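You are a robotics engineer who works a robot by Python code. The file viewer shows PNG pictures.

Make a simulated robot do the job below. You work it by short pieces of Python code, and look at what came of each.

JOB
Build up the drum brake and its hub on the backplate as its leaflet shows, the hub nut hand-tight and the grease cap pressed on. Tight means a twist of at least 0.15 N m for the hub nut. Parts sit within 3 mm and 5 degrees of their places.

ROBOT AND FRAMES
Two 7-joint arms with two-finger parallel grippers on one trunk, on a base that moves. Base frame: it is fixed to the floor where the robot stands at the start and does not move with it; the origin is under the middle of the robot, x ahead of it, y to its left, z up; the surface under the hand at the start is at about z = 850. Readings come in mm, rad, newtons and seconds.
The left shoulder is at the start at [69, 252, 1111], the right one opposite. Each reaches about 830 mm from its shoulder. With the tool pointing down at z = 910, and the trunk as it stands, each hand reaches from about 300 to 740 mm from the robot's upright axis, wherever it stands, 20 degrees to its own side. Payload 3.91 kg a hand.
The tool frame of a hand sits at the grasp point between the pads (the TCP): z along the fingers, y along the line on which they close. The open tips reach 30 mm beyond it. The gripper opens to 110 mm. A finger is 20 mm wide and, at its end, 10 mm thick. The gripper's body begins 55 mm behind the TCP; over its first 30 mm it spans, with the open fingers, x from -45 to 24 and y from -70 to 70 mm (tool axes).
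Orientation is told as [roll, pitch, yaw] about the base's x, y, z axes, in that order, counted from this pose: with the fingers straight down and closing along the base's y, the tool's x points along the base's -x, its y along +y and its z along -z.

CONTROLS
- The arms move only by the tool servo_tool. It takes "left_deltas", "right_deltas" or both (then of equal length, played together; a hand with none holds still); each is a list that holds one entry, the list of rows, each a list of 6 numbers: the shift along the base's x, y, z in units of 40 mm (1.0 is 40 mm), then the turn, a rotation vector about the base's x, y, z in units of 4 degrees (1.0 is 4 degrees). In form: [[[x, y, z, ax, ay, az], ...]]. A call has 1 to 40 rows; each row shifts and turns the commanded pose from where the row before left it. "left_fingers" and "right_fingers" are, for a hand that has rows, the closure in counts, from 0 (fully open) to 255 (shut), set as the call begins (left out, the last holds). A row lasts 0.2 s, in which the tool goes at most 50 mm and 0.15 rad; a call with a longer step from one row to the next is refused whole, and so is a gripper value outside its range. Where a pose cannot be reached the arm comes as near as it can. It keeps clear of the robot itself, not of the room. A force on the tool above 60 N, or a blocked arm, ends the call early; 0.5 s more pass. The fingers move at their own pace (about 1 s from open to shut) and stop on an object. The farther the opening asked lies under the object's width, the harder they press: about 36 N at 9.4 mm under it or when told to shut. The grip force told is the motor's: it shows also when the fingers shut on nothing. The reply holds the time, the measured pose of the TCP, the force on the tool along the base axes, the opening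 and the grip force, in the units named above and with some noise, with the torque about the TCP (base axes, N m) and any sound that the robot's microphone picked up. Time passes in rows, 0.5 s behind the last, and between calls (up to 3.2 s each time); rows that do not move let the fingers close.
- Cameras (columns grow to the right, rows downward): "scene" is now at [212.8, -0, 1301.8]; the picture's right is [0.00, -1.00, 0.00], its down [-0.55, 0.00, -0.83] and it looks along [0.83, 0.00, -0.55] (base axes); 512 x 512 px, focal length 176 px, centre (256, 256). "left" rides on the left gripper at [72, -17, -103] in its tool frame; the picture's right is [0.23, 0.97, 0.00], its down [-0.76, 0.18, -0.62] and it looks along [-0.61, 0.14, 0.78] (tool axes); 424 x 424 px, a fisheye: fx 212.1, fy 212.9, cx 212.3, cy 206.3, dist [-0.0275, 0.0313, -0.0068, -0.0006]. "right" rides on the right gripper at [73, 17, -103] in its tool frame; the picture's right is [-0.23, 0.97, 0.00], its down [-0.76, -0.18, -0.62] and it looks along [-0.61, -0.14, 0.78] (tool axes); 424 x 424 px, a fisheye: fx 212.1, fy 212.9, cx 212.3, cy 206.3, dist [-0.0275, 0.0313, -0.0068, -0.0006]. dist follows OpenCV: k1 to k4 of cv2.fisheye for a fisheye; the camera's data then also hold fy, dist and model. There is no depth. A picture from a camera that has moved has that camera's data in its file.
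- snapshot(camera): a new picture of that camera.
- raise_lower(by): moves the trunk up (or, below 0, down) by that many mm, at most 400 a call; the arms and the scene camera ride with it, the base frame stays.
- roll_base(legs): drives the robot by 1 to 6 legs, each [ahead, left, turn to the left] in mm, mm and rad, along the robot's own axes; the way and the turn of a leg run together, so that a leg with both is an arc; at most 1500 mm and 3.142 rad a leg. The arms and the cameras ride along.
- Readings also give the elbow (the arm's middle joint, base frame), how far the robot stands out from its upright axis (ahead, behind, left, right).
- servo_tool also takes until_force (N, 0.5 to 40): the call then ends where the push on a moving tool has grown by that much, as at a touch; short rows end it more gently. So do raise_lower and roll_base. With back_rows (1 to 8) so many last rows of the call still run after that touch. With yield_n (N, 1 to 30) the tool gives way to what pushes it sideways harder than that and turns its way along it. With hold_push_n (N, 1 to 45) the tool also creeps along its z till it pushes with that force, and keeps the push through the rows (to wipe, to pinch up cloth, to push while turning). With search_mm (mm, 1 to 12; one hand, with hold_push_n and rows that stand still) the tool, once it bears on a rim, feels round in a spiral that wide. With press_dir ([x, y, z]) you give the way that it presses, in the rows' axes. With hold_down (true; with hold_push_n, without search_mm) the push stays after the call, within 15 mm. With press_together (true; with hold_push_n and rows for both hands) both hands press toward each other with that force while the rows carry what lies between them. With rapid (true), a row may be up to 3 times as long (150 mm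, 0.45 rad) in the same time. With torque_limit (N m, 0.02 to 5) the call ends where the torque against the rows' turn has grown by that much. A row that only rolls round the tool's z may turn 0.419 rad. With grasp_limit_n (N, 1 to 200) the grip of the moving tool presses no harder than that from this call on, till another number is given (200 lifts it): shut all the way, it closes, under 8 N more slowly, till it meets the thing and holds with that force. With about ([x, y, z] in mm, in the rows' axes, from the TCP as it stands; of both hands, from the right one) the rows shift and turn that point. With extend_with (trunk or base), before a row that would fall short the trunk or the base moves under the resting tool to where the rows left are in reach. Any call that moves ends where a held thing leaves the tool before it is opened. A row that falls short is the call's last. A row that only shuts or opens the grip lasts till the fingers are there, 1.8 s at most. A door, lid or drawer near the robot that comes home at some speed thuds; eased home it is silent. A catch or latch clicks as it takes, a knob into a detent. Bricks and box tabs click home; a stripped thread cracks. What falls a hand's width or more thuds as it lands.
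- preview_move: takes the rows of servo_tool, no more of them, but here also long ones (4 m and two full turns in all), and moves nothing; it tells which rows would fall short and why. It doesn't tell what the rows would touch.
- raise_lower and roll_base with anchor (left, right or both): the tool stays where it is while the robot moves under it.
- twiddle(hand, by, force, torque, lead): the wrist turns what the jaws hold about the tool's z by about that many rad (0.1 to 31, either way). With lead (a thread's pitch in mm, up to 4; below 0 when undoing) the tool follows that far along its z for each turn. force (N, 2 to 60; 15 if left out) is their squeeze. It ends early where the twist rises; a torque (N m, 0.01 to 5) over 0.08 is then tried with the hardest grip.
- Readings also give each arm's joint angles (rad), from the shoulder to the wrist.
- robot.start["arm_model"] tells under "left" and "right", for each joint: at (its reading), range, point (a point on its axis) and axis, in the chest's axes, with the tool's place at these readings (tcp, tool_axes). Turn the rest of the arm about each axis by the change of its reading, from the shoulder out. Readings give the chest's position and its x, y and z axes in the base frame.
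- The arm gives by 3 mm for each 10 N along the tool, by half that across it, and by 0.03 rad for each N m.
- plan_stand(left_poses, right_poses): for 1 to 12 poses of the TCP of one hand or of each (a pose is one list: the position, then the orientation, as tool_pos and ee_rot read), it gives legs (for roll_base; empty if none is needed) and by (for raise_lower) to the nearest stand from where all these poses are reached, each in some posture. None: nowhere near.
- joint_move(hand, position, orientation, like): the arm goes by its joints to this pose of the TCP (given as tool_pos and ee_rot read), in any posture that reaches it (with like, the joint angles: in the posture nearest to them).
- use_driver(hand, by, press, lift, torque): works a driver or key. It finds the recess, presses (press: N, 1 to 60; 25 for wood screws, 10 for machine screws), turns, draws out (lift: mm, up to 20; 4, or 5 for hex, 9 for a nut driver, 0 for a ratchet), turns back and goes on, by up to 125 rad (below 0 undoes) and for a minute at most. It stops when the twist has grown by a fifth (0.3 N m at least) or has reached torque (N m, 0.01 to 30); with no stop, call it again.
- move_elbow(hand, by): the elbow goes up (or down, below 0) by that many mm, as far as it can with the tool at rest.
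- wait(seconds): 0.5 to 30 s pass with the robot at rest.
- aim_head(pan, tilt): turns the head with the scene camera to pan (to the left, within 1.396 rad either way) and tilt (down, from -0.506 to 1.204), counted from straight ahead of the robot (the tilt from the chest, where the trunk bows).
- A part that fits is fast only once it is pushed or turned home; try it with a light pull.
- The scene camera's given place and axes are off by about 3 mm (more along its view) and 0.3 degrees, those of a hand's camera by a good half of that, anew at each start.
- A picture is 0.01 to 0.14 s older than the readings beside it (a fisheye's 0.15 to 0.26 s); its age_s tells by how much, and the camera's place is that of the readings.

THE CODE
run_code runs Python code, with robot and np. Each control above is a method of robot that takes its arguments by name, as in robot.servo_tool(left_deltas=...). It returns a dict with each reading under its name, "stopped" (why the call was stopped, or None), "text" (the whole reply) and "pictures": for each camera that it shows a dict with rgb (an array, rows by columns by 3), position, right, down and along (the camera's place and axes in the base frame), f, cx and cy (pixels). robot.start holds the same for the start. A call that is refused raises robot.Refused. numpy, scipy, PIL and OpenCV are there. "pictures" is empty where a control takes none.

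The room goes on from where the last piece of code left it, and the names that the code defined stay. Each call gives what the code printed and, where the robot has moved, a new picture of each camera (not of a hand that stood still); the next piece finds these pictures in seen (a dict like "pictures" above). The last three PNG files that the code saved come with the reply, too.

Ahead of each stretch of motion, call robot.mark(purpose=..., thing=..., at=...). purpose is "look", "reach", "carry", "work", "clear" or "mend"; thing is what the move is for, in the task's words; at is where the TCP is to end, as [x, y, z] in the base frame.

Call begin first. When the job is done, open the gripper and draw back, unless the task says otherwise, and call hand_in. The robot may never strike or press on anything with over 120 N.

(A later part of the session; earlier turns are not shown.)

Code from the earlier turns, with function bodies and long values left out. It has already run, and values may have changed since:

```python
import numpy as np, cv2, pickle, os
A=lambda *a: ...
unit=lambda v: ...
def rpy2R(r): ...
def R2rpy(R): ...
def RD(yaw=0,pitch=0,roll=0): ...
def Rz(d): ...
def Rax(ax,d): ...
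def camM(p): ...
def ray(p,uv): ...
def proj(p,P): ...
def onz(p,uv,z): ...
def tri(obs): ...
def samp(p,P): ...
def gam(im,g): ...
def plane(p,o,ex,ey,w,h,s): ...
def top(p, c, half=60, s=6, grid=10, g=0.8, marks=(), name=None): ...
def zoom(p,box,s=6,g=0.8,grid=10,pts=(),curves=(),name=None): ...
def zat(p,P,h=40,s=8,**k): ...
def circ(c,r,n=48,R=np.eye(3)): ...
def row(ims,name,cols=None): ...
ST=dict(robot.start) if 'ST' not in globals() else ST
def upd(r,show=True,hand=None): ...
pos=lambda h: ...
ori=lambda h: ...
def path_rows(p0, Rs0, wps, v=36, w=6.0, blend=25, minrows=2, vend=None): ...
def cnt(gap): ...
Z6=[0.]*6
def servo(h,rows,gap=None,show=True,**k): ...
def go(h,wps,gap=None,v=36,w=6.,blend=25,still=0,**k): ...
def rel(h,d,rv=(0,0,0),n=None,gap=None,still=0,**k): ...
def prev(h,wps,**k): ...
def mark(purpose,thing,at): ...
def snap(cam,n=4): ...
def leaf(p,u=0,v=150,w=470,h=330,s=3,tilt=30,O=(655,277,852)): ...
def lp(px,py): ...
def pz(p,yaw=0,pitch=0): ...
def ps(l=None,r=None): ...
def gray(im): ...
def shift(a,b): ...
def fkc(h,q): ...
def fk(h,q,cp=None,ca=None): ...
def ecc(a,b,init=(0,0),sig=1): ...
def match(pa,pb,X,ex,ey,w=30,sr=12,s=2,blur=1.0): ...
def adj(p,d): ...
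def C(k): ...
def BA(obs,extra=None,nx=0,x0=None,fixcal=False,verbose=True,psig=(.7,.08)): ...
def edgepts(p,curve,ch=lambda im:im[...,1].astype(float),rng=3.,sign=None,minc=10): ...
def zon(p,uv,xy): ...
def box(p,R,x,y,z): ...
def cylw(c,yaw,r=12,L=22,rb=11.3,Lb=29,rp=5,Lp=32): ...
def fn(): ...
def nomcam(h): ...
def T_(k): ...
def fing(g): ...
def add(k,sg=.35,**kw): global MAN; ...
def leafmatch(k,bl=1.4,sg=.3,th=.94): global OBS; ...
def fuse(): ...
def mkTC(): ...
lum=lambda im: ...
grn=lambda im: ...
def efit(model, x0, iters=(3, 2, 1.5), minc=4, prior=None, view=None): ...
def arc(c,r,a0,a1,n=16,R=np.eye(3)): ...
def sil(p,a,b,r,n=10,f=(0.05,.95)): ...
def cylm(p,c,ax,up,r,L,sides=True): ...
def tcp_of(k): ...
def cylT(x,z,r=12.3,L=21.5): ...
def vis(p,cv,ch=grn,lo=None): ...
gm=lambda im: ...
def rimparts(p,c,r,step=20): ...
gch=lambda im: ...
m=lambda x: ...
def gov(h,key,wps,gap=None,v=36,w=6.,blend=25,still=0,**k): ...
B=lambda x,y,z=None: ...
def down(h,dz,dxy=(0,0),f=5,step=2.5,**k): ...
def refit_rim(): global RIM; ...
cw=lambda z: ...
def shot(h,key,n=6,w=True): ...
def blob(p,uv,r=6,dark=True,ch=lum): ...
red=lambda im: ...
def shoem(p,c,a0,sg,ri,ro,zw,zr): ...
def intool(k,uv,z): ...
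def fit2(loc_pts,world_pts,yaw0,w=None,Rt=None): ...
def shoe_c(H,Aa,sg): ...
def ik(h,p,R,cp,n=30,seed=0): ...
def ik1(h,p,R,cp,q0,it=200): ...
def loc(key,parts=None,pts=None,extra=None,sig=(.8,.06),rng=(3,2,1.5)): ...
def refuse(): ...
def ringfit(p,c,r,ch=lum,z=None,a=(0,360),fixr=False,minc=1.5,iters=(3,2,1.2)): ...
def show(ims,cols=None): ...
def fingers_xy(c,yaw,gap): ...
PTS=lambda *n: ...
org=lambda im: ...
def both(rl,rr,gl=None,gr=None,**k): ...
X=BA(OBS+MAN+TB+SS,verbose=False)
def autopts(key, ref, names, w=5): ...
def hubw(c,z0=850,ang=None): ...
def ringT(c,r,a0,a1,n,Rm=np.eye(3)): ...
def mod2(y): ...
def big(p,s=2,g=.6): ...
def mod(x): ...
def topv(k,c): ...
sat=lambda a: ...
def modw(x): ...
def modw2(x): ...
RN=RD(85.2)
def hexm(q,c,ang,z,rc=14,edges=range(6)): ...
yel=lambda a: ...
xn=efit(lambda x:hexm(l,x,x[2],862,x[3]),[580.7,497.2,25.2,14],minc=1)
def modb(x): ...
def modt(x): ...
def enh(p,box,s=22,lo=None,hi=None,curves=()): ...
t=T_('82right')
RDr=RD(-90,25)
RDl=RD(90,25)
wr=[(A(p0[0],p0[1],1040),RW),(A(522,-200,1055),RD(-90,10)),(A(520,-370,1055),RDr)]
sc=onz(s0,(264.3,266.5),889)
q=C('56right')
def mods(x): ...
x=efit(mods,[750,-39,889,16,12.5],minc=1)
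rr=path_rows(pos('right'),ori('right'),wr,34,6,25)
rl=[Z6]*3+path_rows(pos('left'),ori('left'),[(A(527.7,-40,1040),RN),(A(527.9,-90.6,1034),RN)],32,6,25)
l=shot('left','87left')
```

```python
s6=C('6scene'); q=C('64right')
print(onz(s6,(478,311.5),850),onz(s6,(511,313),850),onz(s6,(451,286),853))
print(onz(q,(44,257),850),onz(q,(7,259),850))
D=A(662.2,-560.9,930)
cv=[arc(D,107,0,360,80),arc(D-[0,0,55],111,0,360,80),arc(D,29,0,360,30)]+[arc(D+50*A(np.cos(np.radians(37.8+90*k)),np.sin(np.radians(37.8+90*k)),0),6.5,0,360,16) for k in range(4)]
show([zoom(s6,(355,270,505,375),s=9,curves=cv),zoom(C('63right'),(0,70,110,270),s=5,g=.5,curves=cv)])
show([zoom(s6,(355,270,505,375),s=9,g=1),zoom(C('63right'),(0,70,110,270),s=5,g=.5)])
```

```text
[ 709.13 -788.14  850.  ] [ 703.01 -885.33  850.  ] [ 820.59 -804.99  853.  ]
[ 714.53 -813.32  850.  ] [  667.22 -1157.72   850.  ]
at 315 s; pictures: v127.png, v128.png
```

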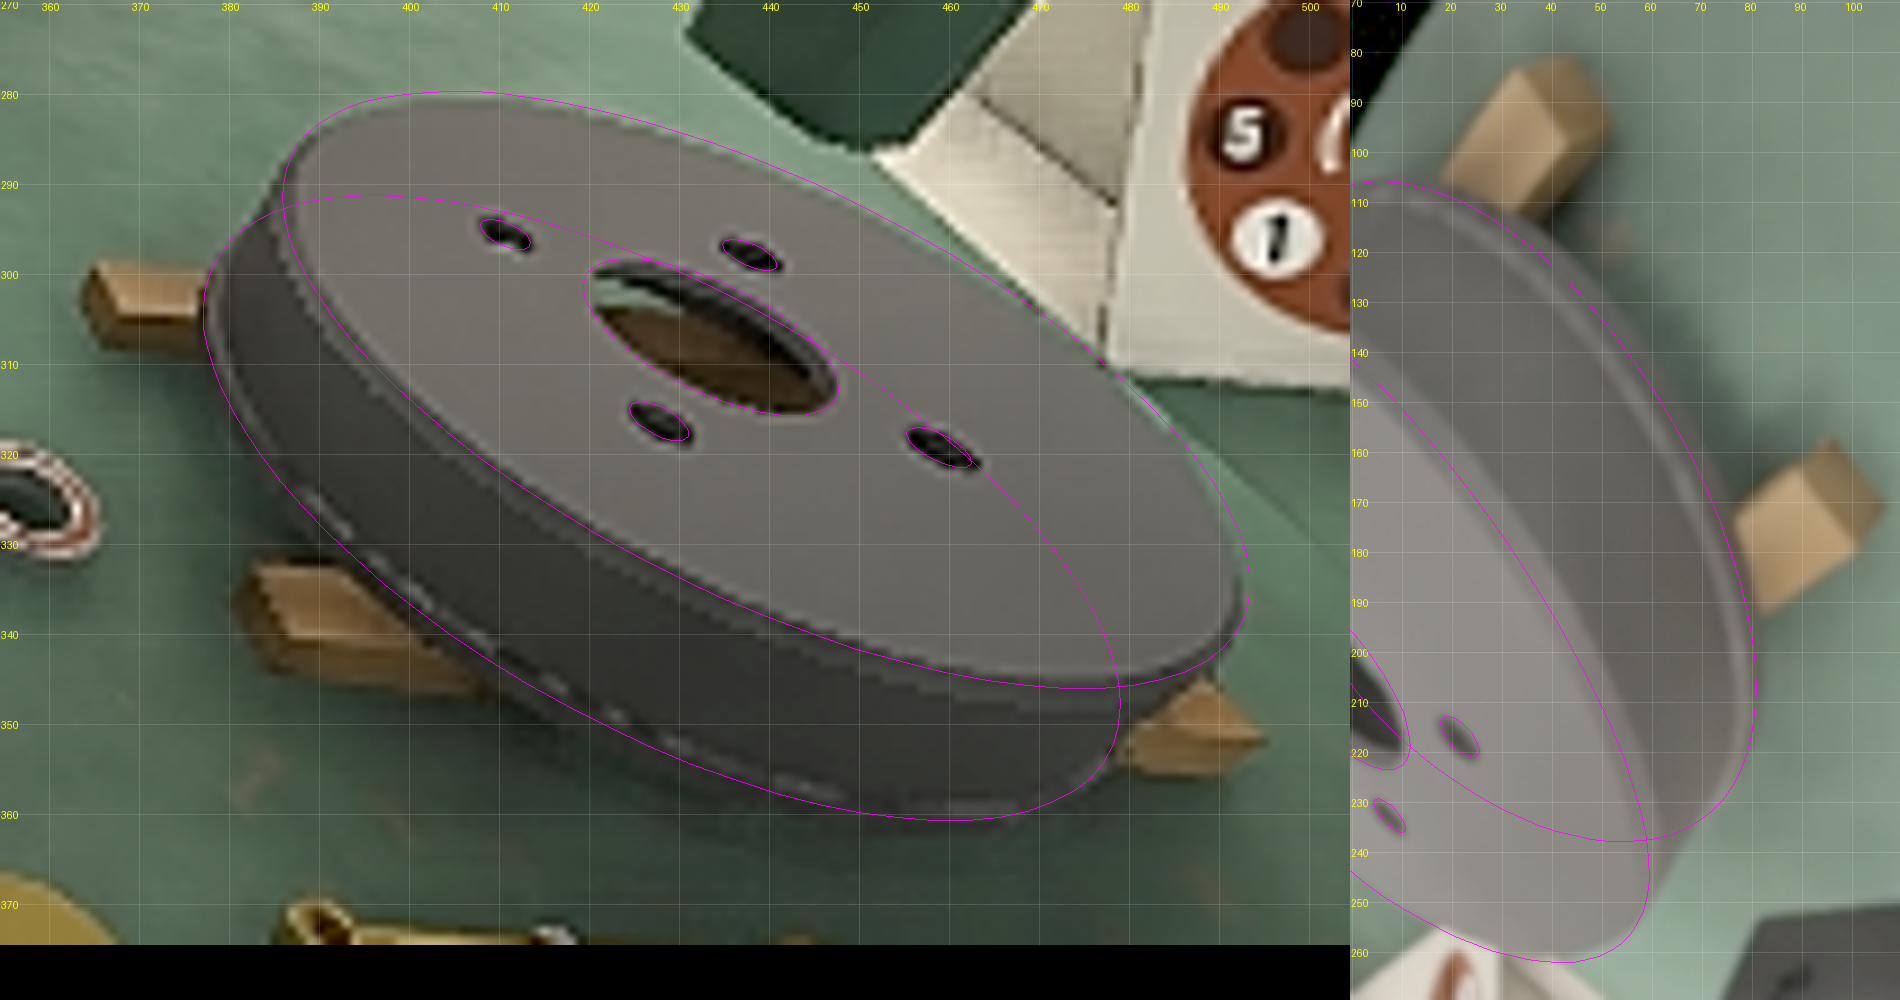

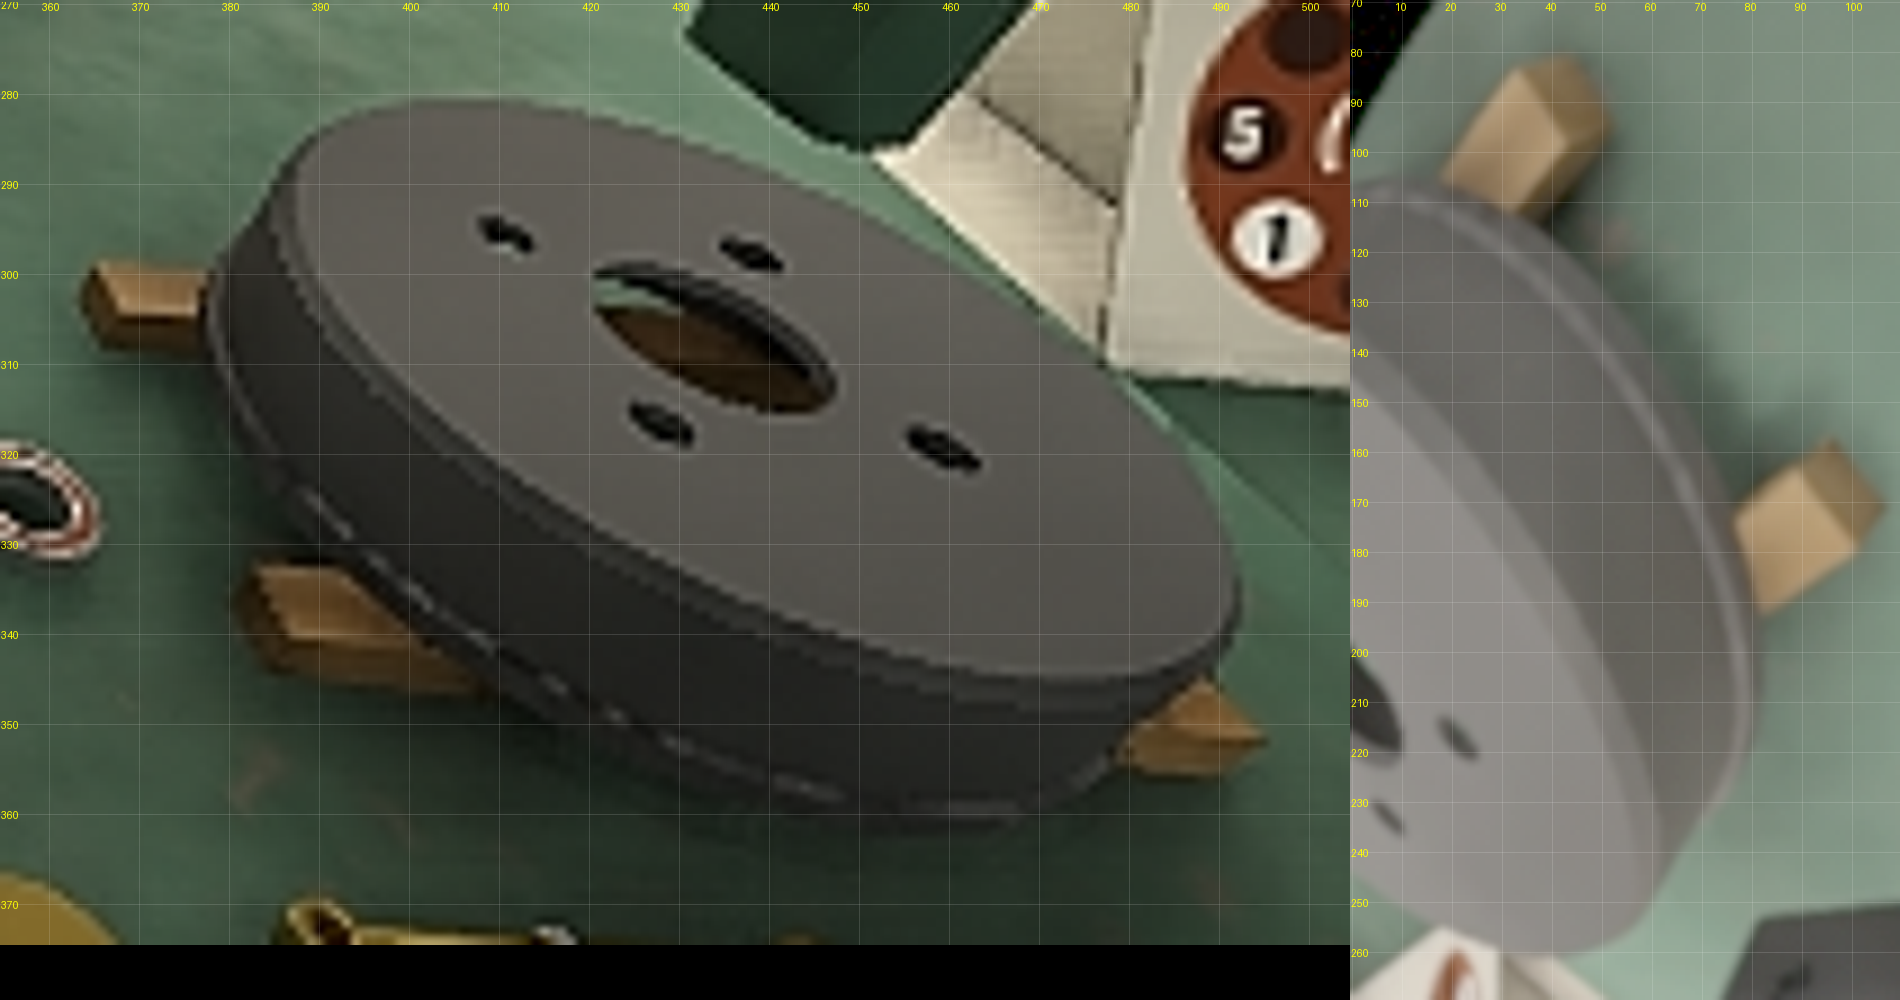

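```python
def pose(p,R): return [float(v) for v in p]+[float(v) for v in R2rpy(R)]
sh=A(0,385,0)
L=[pose(A(527.7,-90.3,1025)+sh,RD(85)),pose(A(527.7,-90.3,1005)+sh,RD(200)),pose(A(662,-445,922)+sh,RDl),pose(A(662,-430,985)+sh,RDl),pose(A(527.7,26,1060)+sh,RDl),pose(A(527.7,26,955)+sh,RDl),pose(A(511,-302,900)+sh,RD(85))]
Rr=[pose(A(662,-677,922)+sh,RDr),pose(A(662,-677,1050)+sh,RDr),pose(A(527.7,-206,1060)+sh,RDr),pose(A(527.7,-206,955)+sh,RDr)]
print(robot.plan_stand(left_poses=L,right_poses=Rr)['text'])
sh=A(0,345,0)
L=[pose(A(662,-445,922)+sh,RDl),pose(A(662,-430,985)+sh,RDl)]
print(robot.plan_stand(left_poses=L)['text'])
sh=A(0,425,0)
Rr=[pose(A(527.7,-206,1060)+sh,RDr),pose(A(527.7,-206,955)+sh,RDr)]
print(robot.plan_stand(right_poses=Rr)['text'])
```

```text
legs: [[150.0, -75.0, 0.0], [0.0, 0.0, 0.262]]
by: 100.0
legs: [[75.0, -75.0, 0.0]]
by: 0.0
legs: []
by: 100.0
at 315 s; pictures: scene
```

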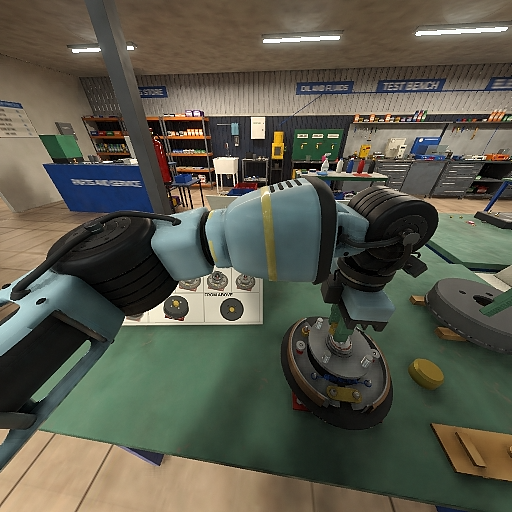

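```python
def ok(h,p,R,b):
    q=A(p)-A(b[0]-122.4,b[1]-79.7,b[2] if len(b)>2 else 0)
    r=robot.plan_stand(**{h+'_poses':[pose(q,R)]})
    return '.' if (r.get('legs')==[] and not r.get('by')) else 'X'
def dposes(t):
    Rl,Rr_=RD(90,t),RD(-90,t); d=94+30*np.sin(np.radians(t))+10*np.cos(np.radians(t))
    return [('left',(527.7,-90.3,1025),RD(85)),('left',(662,-561+d,922),Rl),('left',(662,-561+d+15,985),Rl),('left',(640,-530+d,1055),Rl),('left',(527.7,-90+d,1060),Rl),('left',(527.7,-90+d,955),Rl),
        ('right',(662,-561-d,922),Rr_),('right',(640,-530-d,1055),Rr_),('right',(527.7,-90-d,1060),Rr_),('right',(527.7,-90-d,955),Rr_),('left',(511,-302,900),RD(85))]
import time; t0=time.time()
for b in [(122,-305),(122,-380),(170,-305),(170,-380)]:
    print(b,''.join(ok(h,p,R,b) for h,p,R in dposes(25)),round(time.time()-t0))
```

```text
(122, -305) .XXX....XX. 2
(122, -380) .XX.....XX. 4
(170, -305) .X......XX. 7
(170, -380) ........XX. 9
at 315 s; pictures: scene
```

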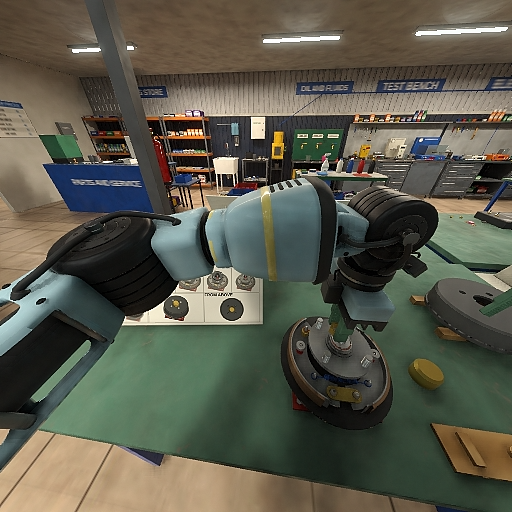

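```python
import io,contextlib
def pvw(h,wps):
    with contextlib.redirect_stdout(io.StringIO()):
        r=prev(h,wps)
    return r['text']
def test(b,t):
    d=94+30*np.sin(np.radians(t))+10*np.cos(np.radians(t)); Rl=RD(90,t)
    B=A(122.4,79.7,0)
    relL=lambda p:A(p[0]-b[0],p[1]-b[1],p[2])+B
    relR=lambda p:A(p[0]-b[0],-(p[1]-b[1]),p[2])+B
    a=pvw('left',[(A(540,250,1050),RD(88,t))]+[(relL(p),Rl) for p in [(662,-561+d+15,985),(662,-561+d-10,918),(662,-561+d,960),(640,-530+d,1055),(527.7,-90+d,1060),(527.7,-90+d,950)]])
    c=pvw('left',[(A(540,250,1050),RD(88,t))]+[(relR(p),Rl) for p in [(662,-561-d-15,985),(662,-561-d+10,918),(640,-530-d,1055),(527.7,-90-d,1060),(527.7,-90-d+10,950)]])
    print(b,t,'\n  L:',a[:170],'\n  R:',c[:170])
for b in [(122,-305),(160,-305),(160,-260),(160,-350)]:
    test(b,25)
```

```text
(122, -305) 25 
  L: every row is in reach 
  R: every row is in reach
(160, -305) 25 
  L: every row is in reach 
  R: every row is in reach
(160, -260) 25 
  L: every row is in reach 
  R: every row is in reach
(160, -350) 25 
  L: every row is in reach 
  R: every row is in reach
at 315 s; pictures: scene
```

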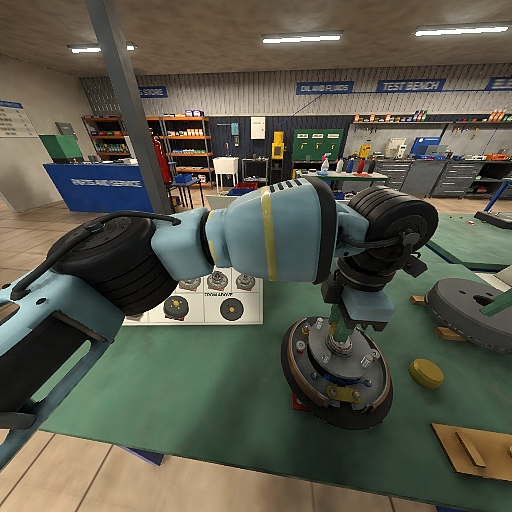

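```python
r=robot.roll_base(legs=[[31,-390,0]],anchor='left'); upd(r); print(r['stopped'],ST['robot x, y, heading'],ST['left_elbow'],ST['right_elbow'])
l=shot('left','88left'); s=shot('scene','88scene',w=False); p=shot('right','88right',w=False)
print(tcp_of('88left')[0])
```

```text
left pos [ 527.3  -73.2 1035.4] rpy [-0.06  0.   85.14] F [-0.1 -0.2  0.2] T [ 0.   -0.02  0.02] gap 23.1 gf 35.7
right pos [ 554.7 -760.3 1055.6] rpy [  0.11  25.15 -90.01] F [-0.2 -0.2 -0.5] T [ 0.01  0.02 -0.02] gap 44.3 gf 0.0
   t=323.1 stopped: None []
None [151.2, -314.5, 0.002] [421.1, 203.7, 1145.8] [263.6, -891.5, 1129.9]
[ 526.43  -73.11 1034.73]
at 324 s; pictures: scene, right
```

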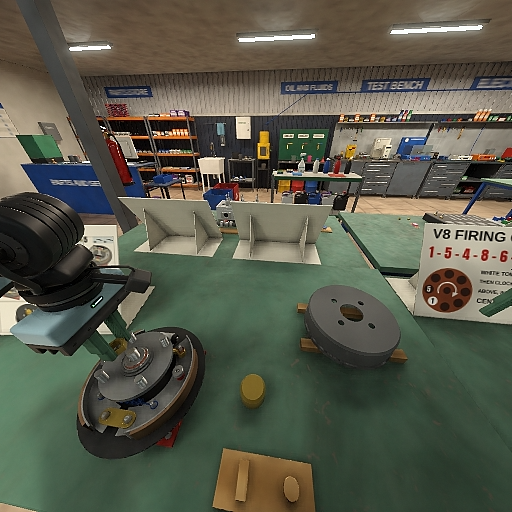

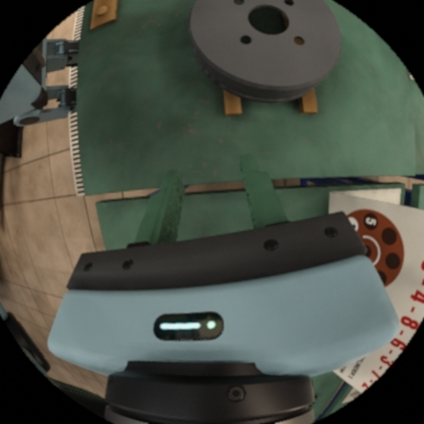

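```python
pts87={'hdR':(236.8,48.2),'RpegT':(183.9,53.3),'Rpeg2':(277.2,89),'ancR':(285.5,122),'ancL':(272.4,155)}
T,R=loc('87left',[],pts87,sig=(1.5,.08))
pts=autopts('88left','87left',list(pts87)); print(pts)
T,R=loc('88left',[],pts,sig=(1.5,.08)); l=C('88left')
t=T_('81left')
def modn(x): return [(t,ringT([x[0],x[1],21.0],x[2],-60,60,20),lambda a:gm(a),0),(t,ringT([x[0],x[1],33.0],x[2],125,235,20),gm,0)]
xn=efit(modn,[0,0,8.2],minc=1)
show([zoom(t,(185,145,240,200),s=16,curves=[m[1] for m in modn(xn)]+[ringT([xn[0],xn[1],21.0],xn[2],60,300,30)]),enh(l,(185,105,245,160),s=16,curves=[arc(X['sp'],6.3,0,360,30),arc(X['sp']-[0,0,19],8,0,360,30),arc(X['sp']-[0,0,19],17.4,0,360,30)])])
```

```text
87left d [ 0.17 -0.89  0.23  0.01 -0.01  0.01] parts [] pt res [ 0.15 -0.13  0.02 -0.   -0.25  0.1   0.32  0.28 -0.33 -0.32] rms 0.54
   tcp [ 527.51  -71.98 1034.91] rpy [ 0.03 -0.   85.06] reading [ 528.7  -72.5 1035.7]
{'hdR': array([237.44,  48.6 ]), 'RpegT': array([184.32,  53.46]), 'Rpeg2': array([277.22,  89.78]), 'ancR': array([286.09, 123.31]), 'ancL': array([272.04, 154.95])}
88left d [-1.35  0.45  0.42 -0.01  0.   -0.02] parts [] pt res [-0.06 -0.02  0.    0.2   0.02 -0.08 -0.09 -0.41  0.12  0.3 ] rms 0.48
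   tcp [ 527.67  -72.29 1034.68] rpy [-0.    0.03 85.19] reading [ 527.4  -73.4 1035.3]
Traceback (most recent call last):
  File "code165", line 5, in <module>
    t=T_('81left')
  File "code21", line 10, in T_
    p=P[k] if isinstance(k,str) else k
      ~^^^
KeyError: '81left'
at 324 s; pictures: none, as the robot has not moved
```

```python
t=T_('80left')
def modn(x): return [(t,ringT([x[0],x[1],21.0],x[2],-60,60,20),gm,0),(t,ringT([x[0],x[1],33.0],x[2],125,235,20),gm,0)]
xn=efit(modn,[0,0,8.2],minc=1)
show([zoom(t,(185,145,240,200),s=16,curves=[m[1] for m in modn(xn)]+[ringT([xn[0],xn[1],21.0],xn[2],60,300,30)]),enh(l,(185,105,245,160),s=16,curves=[arc(X['sp'],6.3,0,360,30),arc(X['sp']-[0,0,19],8,0,360,30),arc(X['sp']-[0,0,19],17.4,0,360,30)])])
```

```text
fit [-0.11 -0.52  8.19] rms 0.22 n [19, 20]
at 324 s; pictures: v129.png
```

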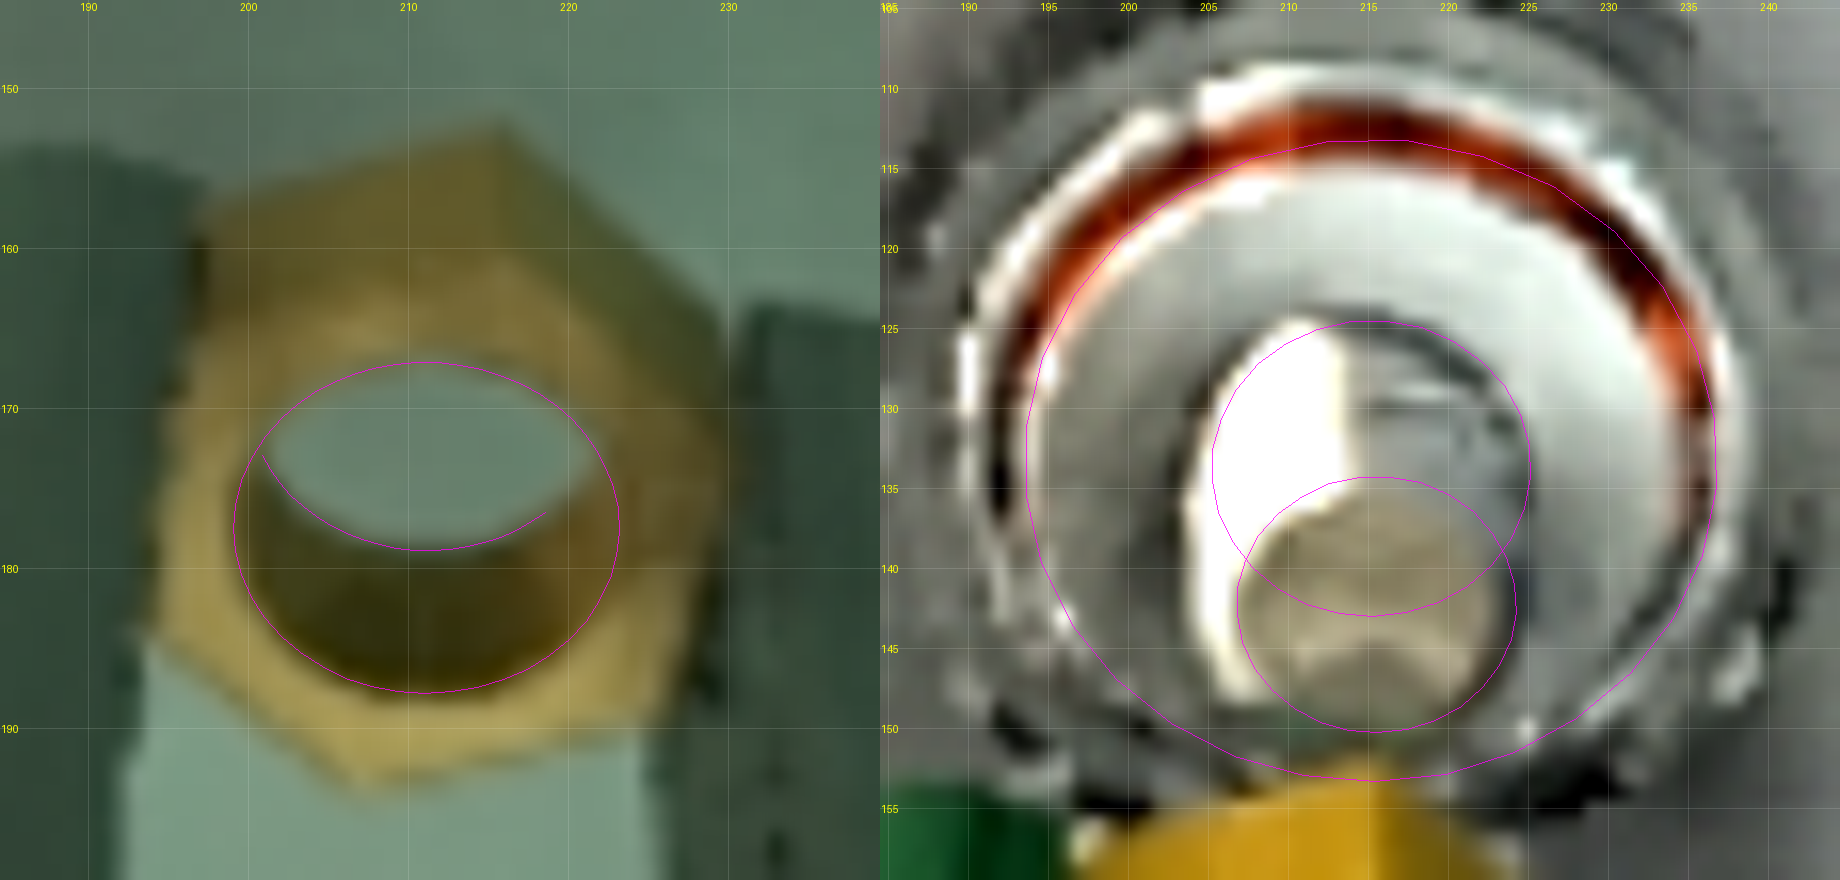

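```python
tip=onz(l,(214.7,142.8),993.4); print(tip)
off=RN@A(-0.1,-0.5,27); tgt=A(tip[0]-off[0],tip[1]-off[1],1030); print(tgt)
r=gov('left','88left',[(tgt,RN)],v=12)
l=shot('left','89left')
pts=autopts('89left','88left',list(pts87)); T,R=loc('89left',[],pts,sig=(1.5,.08)); print('nut bottom',T+R@A(-0.1,-0.5,33))
l=C('89left')
show([zoom(l,(180,135,245,200),s=14),enh(l,(190,155,235,200),s=20,curves=[arc(tip,6.3,0,360,30)])])
```

```text
[528.26 -89.9  993.4 ]
[ 527.76  -89.96 1030.  ]
left pos [ 527.7  -90.2 1029.9] rpy [-0.06  0.   85.14] F [-0.5 -0.8 -0.3] T [-0.01 -0.02 -0.01] gap 23.1 gf 35.9
   t=324.7 stopped: None ["left joints allow a turn about the tool's z of: [2.618, -3.316]"]
89left d [-0.64 -0.1  -0.24 -0.   -0.   -0.  ] parts [] pt res [ 0.06  0.   -0.24 -0.22  0.12  0.22] rms 0.37
   tcp [ 527.73  -90.47 1030.51] rpy [-0.  -0.  85.2] reading [ 527.6  -90.1 1029.9]
nut bottom [528.24 -90.41 997.51]
at 325 s; pictures: scene, left, v130.png
```

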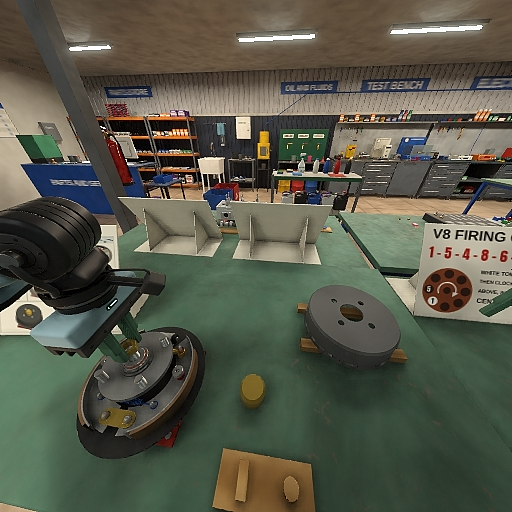

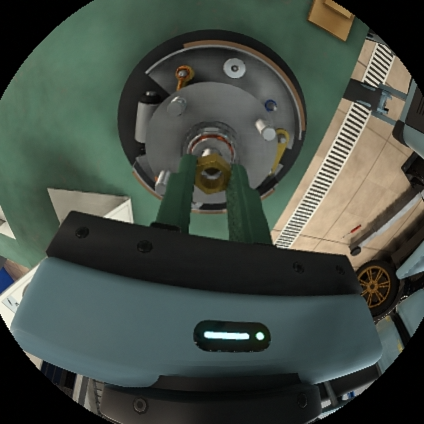

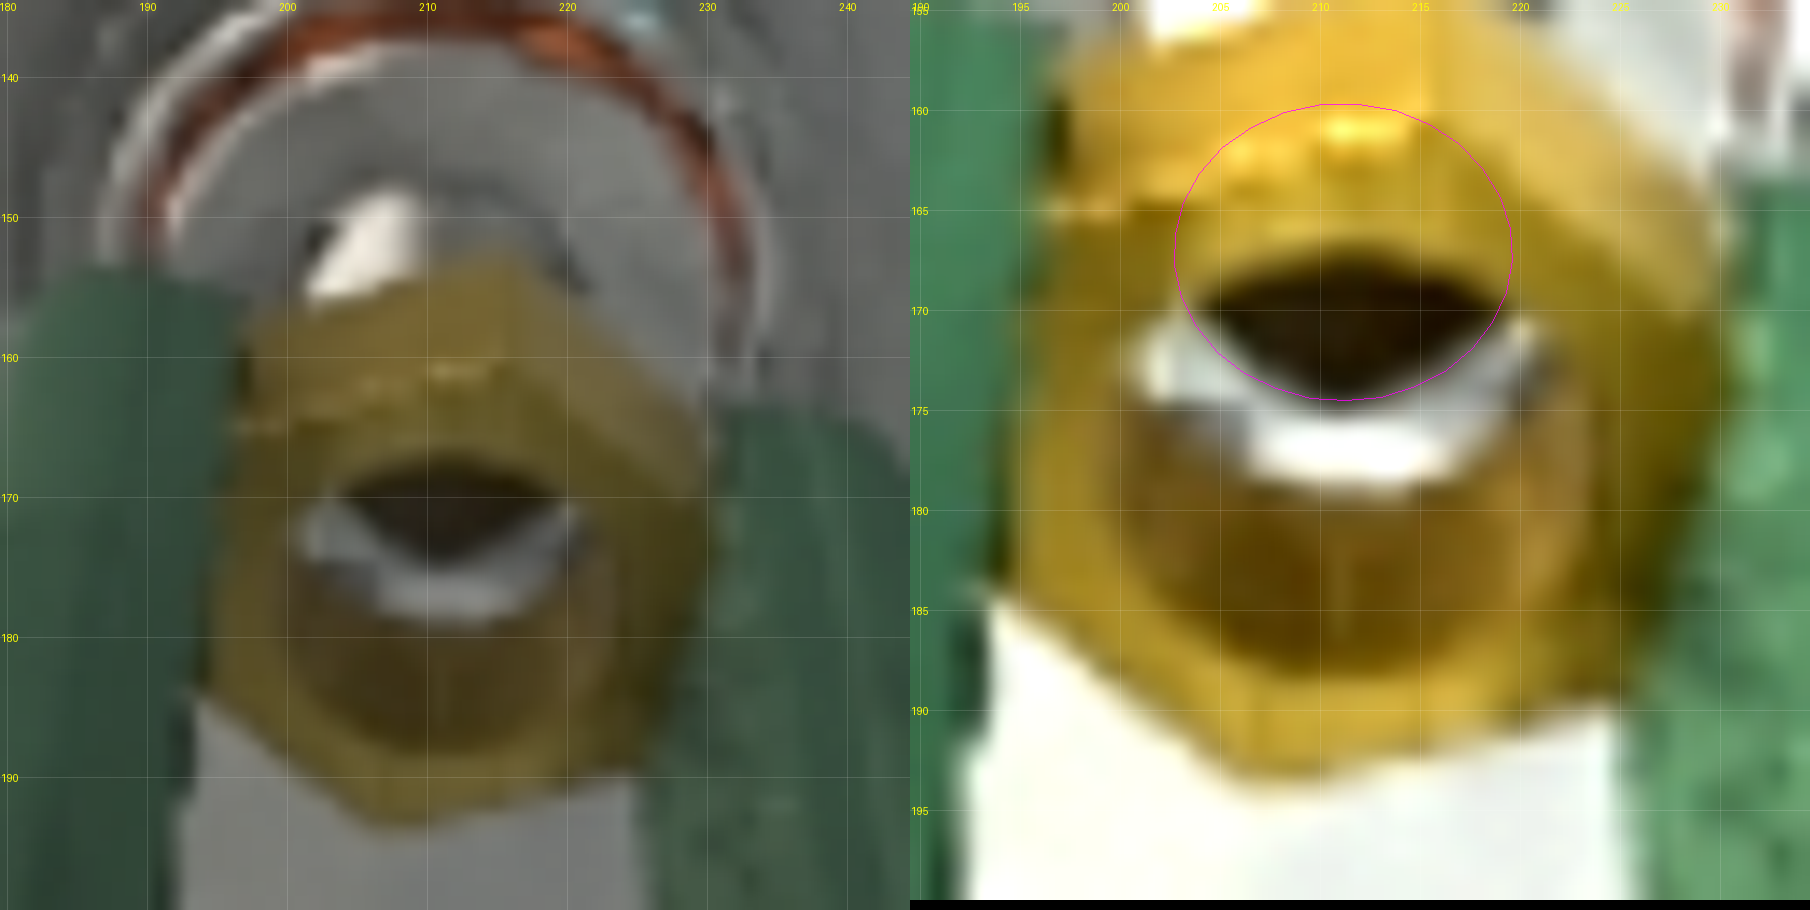

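```python
r=down('left',26,dxy=(0,0.3),f=5,step=2.2)
l=shot('left','90left'); print(ST['left_mean force'],ST['left_wrist_torque'])
pts=autopts('90left','88left',list(pts87)); T,R=loc('90left',[],pts,sig=(1.5,.08)); print('nut bottom',T+R@A(-0.1,-0.5,33))
l=C('90left')
show([zoom(l,(180,135,245,200),s=14),enh(l,(190,155,235,200),s=20,curves=[arc(tip,6.3,0,360,30)])])
```

```text
left pos [ 528.   -90.7 1013.5] rpy [-0.06  0.   85.14] F [-0.2  0.   0.9] T [ 0.03  0.03 -0.01] gap 23.1 gf 35.7
   t=327.7 stopped: stopped in row 10 (left hand): the force on the tool changed by as much as was asked; the commanded pose now lies on the row's line, as far along as the tool got ["left joints allow a turn about the tool's z of: [2.618, -3.316]", "stopped in row 10 (left hand): the force on the tool changed by as much as was asked; the commanded pose now lies on the row's line, as far along as the tool got"]
[0.26, -0.25, 0.36] [-0.01, 0.01, 0.0]
90left d [-0.83  0.64  0.35 -0.01 -0.01  0.  ] parts [] pt res [ 0.1  -0.02 -0.26 -0.1   0.06  0.19] rms 0.36
   tcp [ 528.01  -89.69 1014.05] rpy [ 0.01  0.05 85.15] reading [ 528.   -90.7 1013.5]
nut bottom [528.51 -89.65 981.05]
at 328 s; pictures: scene, left, v131.png
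```

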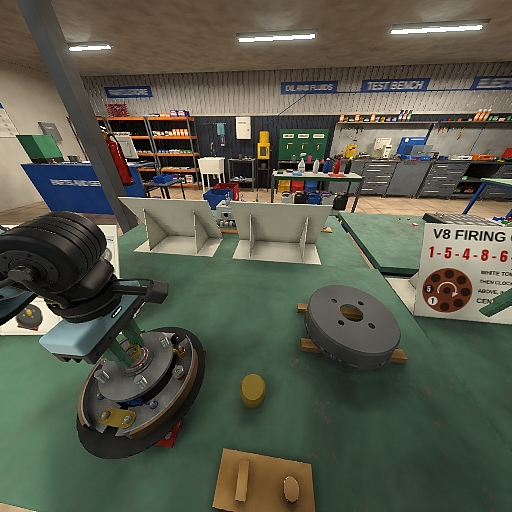

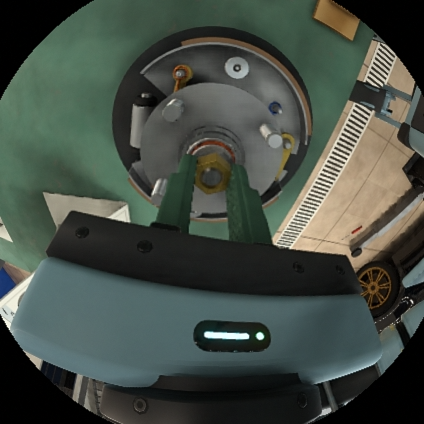

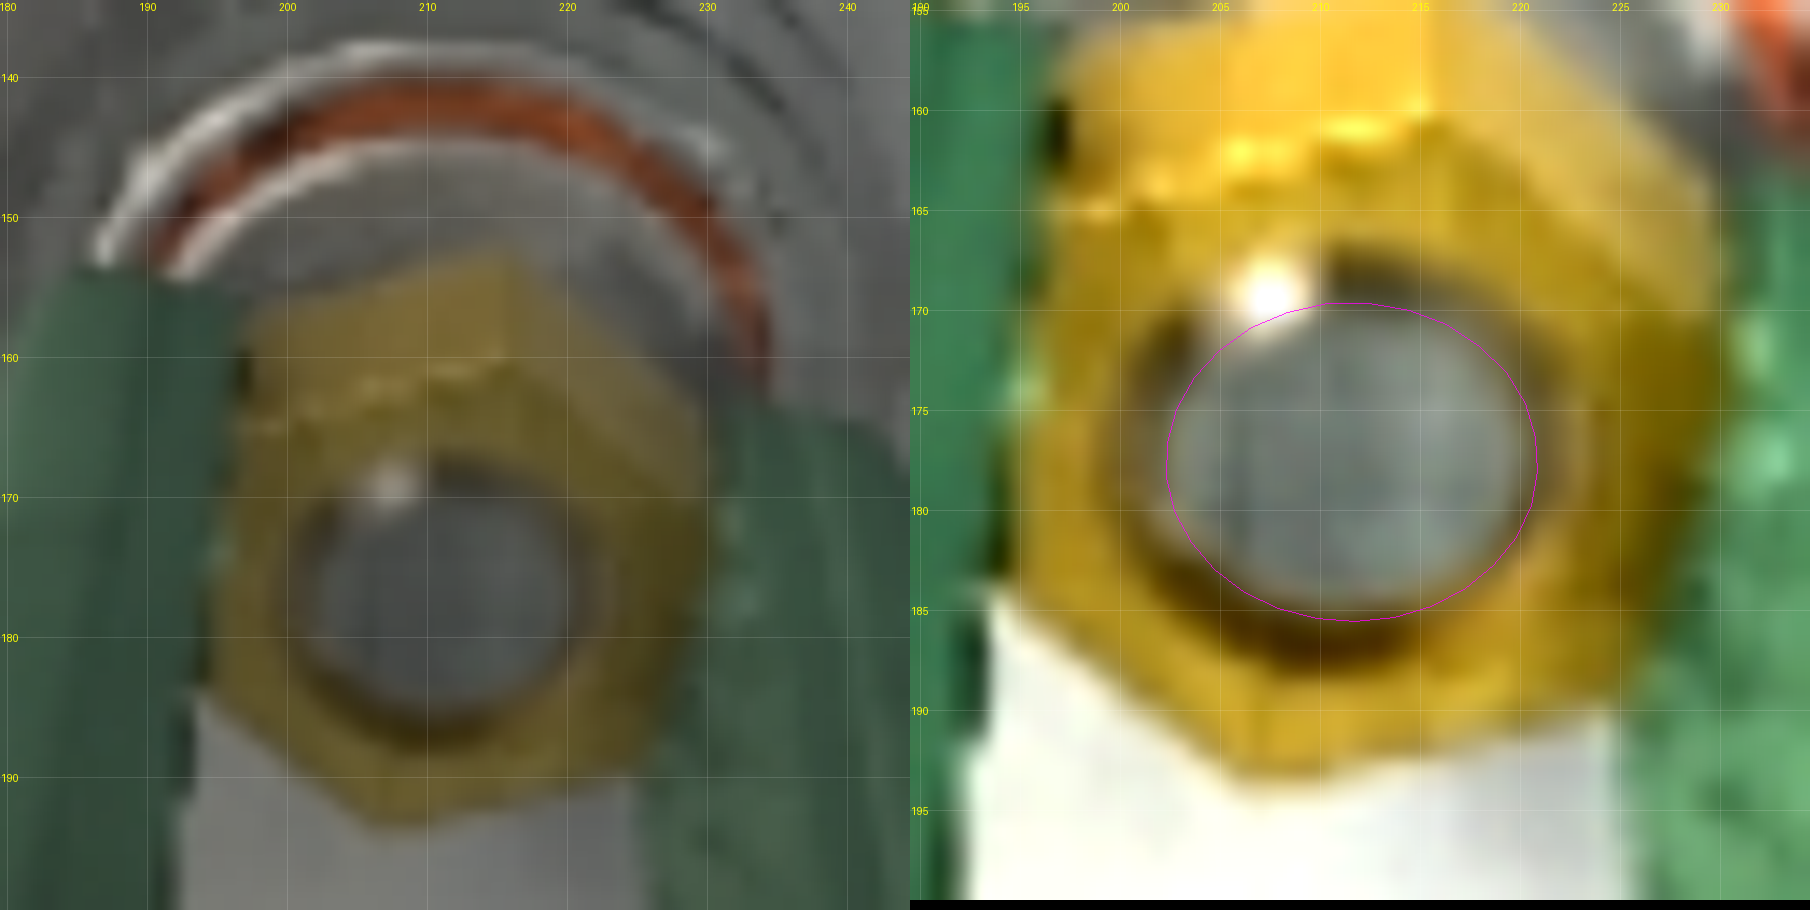

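```python
mark('work','hub nut',[528,-90,1007])
r=robot.twiddle(hand='left',by=31,force=15,torque=0.3,lead=1.5); upd(r)
print('\n'.join(x for x in r['text'].split('\n') if not x.startswith(('right','chest','stands','trunk','head'))))
l=shot('left','91left'); s=shot('scene','91scene',w=False); print(tcp_of('91left')[0],np.degrees(R2rpy(tcp_of('91left')[1])))
show([zoom(l,(165,120,260,215),s=9),zat(s,A(527.6,-90.3,975),h=35,s=12)])
```

```text
left pos [ 526.7  -89.9 1009.2] rpy [  0.11  -0.23 -45.15] F [-0.9 -0.7  0.8] T [ 0.02 -0.02 -0.04] gap 36.3 gf 0.1
right pos [ 554.8 -760.6 1055.5] rpy [  0.11  25.15 -90.01] F [ 0.8 -0.2 -0.1] T [0.   0.01 0.01] gap 44.3 gf 0.0
   t=394.4 stopped: None ['fingers rolled: 21.118', 'strokes: 8']
clock: 394.4
left_tool_pos: [526.7, -89.9, 1009.2]
left_ee_rot: [0.002, -0.004, -0.788]
left_contact_force: [-0.9, -0.7, 0.8]
left_mean force: [0.01, -0.09, -0.03]
left_wrist_torque: [0.02, -0.02, -0.04]
left_finger_gap: 36.3
left_gripper_force: 0.1
left_joint angles: [1.749, 0.853, -0.918, 2.295, -1.456, 2.011, -2.532]
left_elbow: [449.6, 176.7, 1062.7]
robot x, y, heading: [151.2, -314.6, 0.002]
fingers rolled: 21.118
strokes: 8
[ 527.35  -90.35 1008.73] [  0.12  -0.26 -45.14]
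at 395 s; pictures: scene, left, v132.png
```

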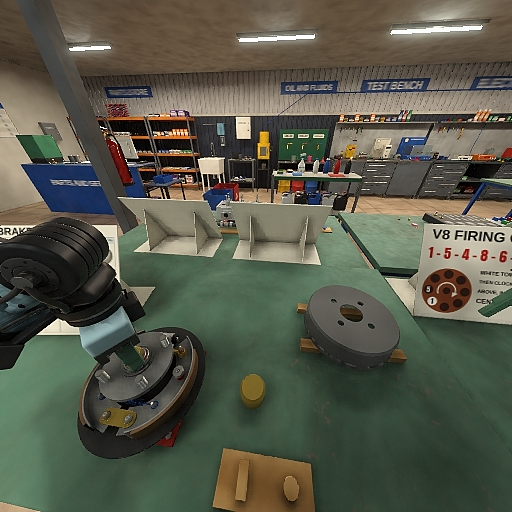

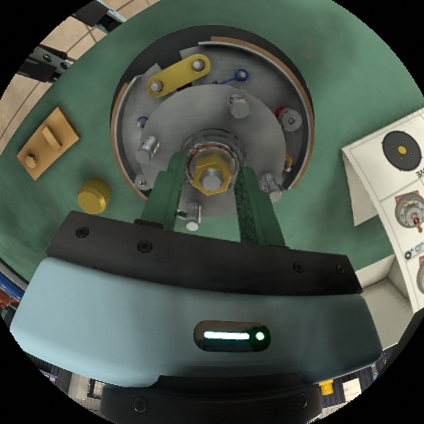

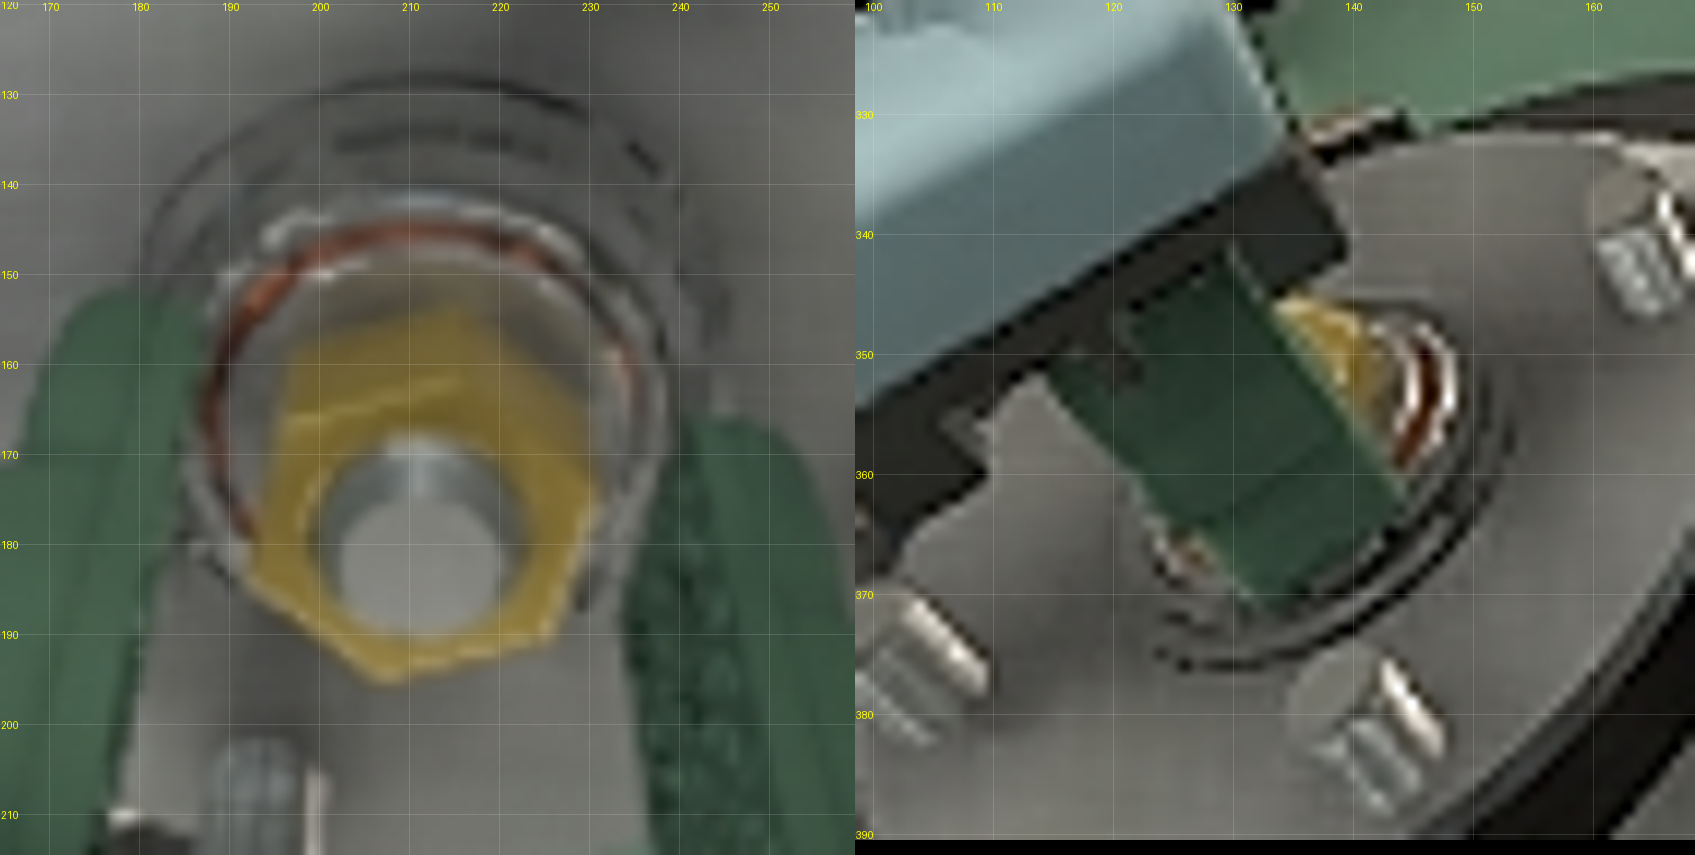

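```python
r=robot.twiddle(hand='left',by=18,force=15,torque=0.3,lead=1.5); upd(r)
print('\n'.join(x for x in r['text'].split('\n') if not x.startswith(('right','chest','stands','trunk','head'))))
l=shot('left','92left'); s=shot('scene','92scene',w=False); print(tcp_of('92left')[0],np.degrees(R2rpy(tcp_of('92left')[1])))
show([zoom(l,(165,120,260,215),s=9),zat(s,A(527.6,-90.3,975),h=35,s=12)])
```

```text
left pos [ 528.5  -90.9 1006.2] rpy [   0.57    0.4  -157.62] F [ 0.1  0.5 -0.3] T [0.02 0.02 0.  ] gap 37.1 gf 0.0
right pos [ 554.8 -760.6 1055.5] rpy [  0.11  25.15 -90.01] F [-0.1  0.2  0.6] T [-0.02  0.    0.01] gap 44.3 gf 0.1
   t=433.9 stopped: the twist at the wrist rose to the torque asked for ['fingers rolled: 4.049', 'strokes: 5', 'stopped: the twist at the wrist rose to the torque asked for']
clock: 433.9
left_tool_pos: [528.5, -90.9, 1006.2]
left_ee_rot: [0.01, 0.007, -2.751]
left_contact_force: [0.1, 0.5, -0.3]
left_mean force: [0.09, -0.08, 0.06]
left_wrist_torque: [0.02, 0.02, 0.0]
left_finger_gap: 37.1
left_gripper_force: 0.0
left_joint angles: [1.775, 0.869, -0.955, 2.3, -1.456, 1.979, 1.784]
left_elbow: [449.5, 182.3, 1068.5]
robot x, y, heading: [151.2, -314.6, 0.002]
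fingers rolled: 4.049
strokes: 5
stopped: the twist at the wrist rose to the torque asked for
[ 527.4   -91.19 1006.22] [   0.51    0.41 -157.51]
at 434 s; pictures: scene, left, v133.png
```

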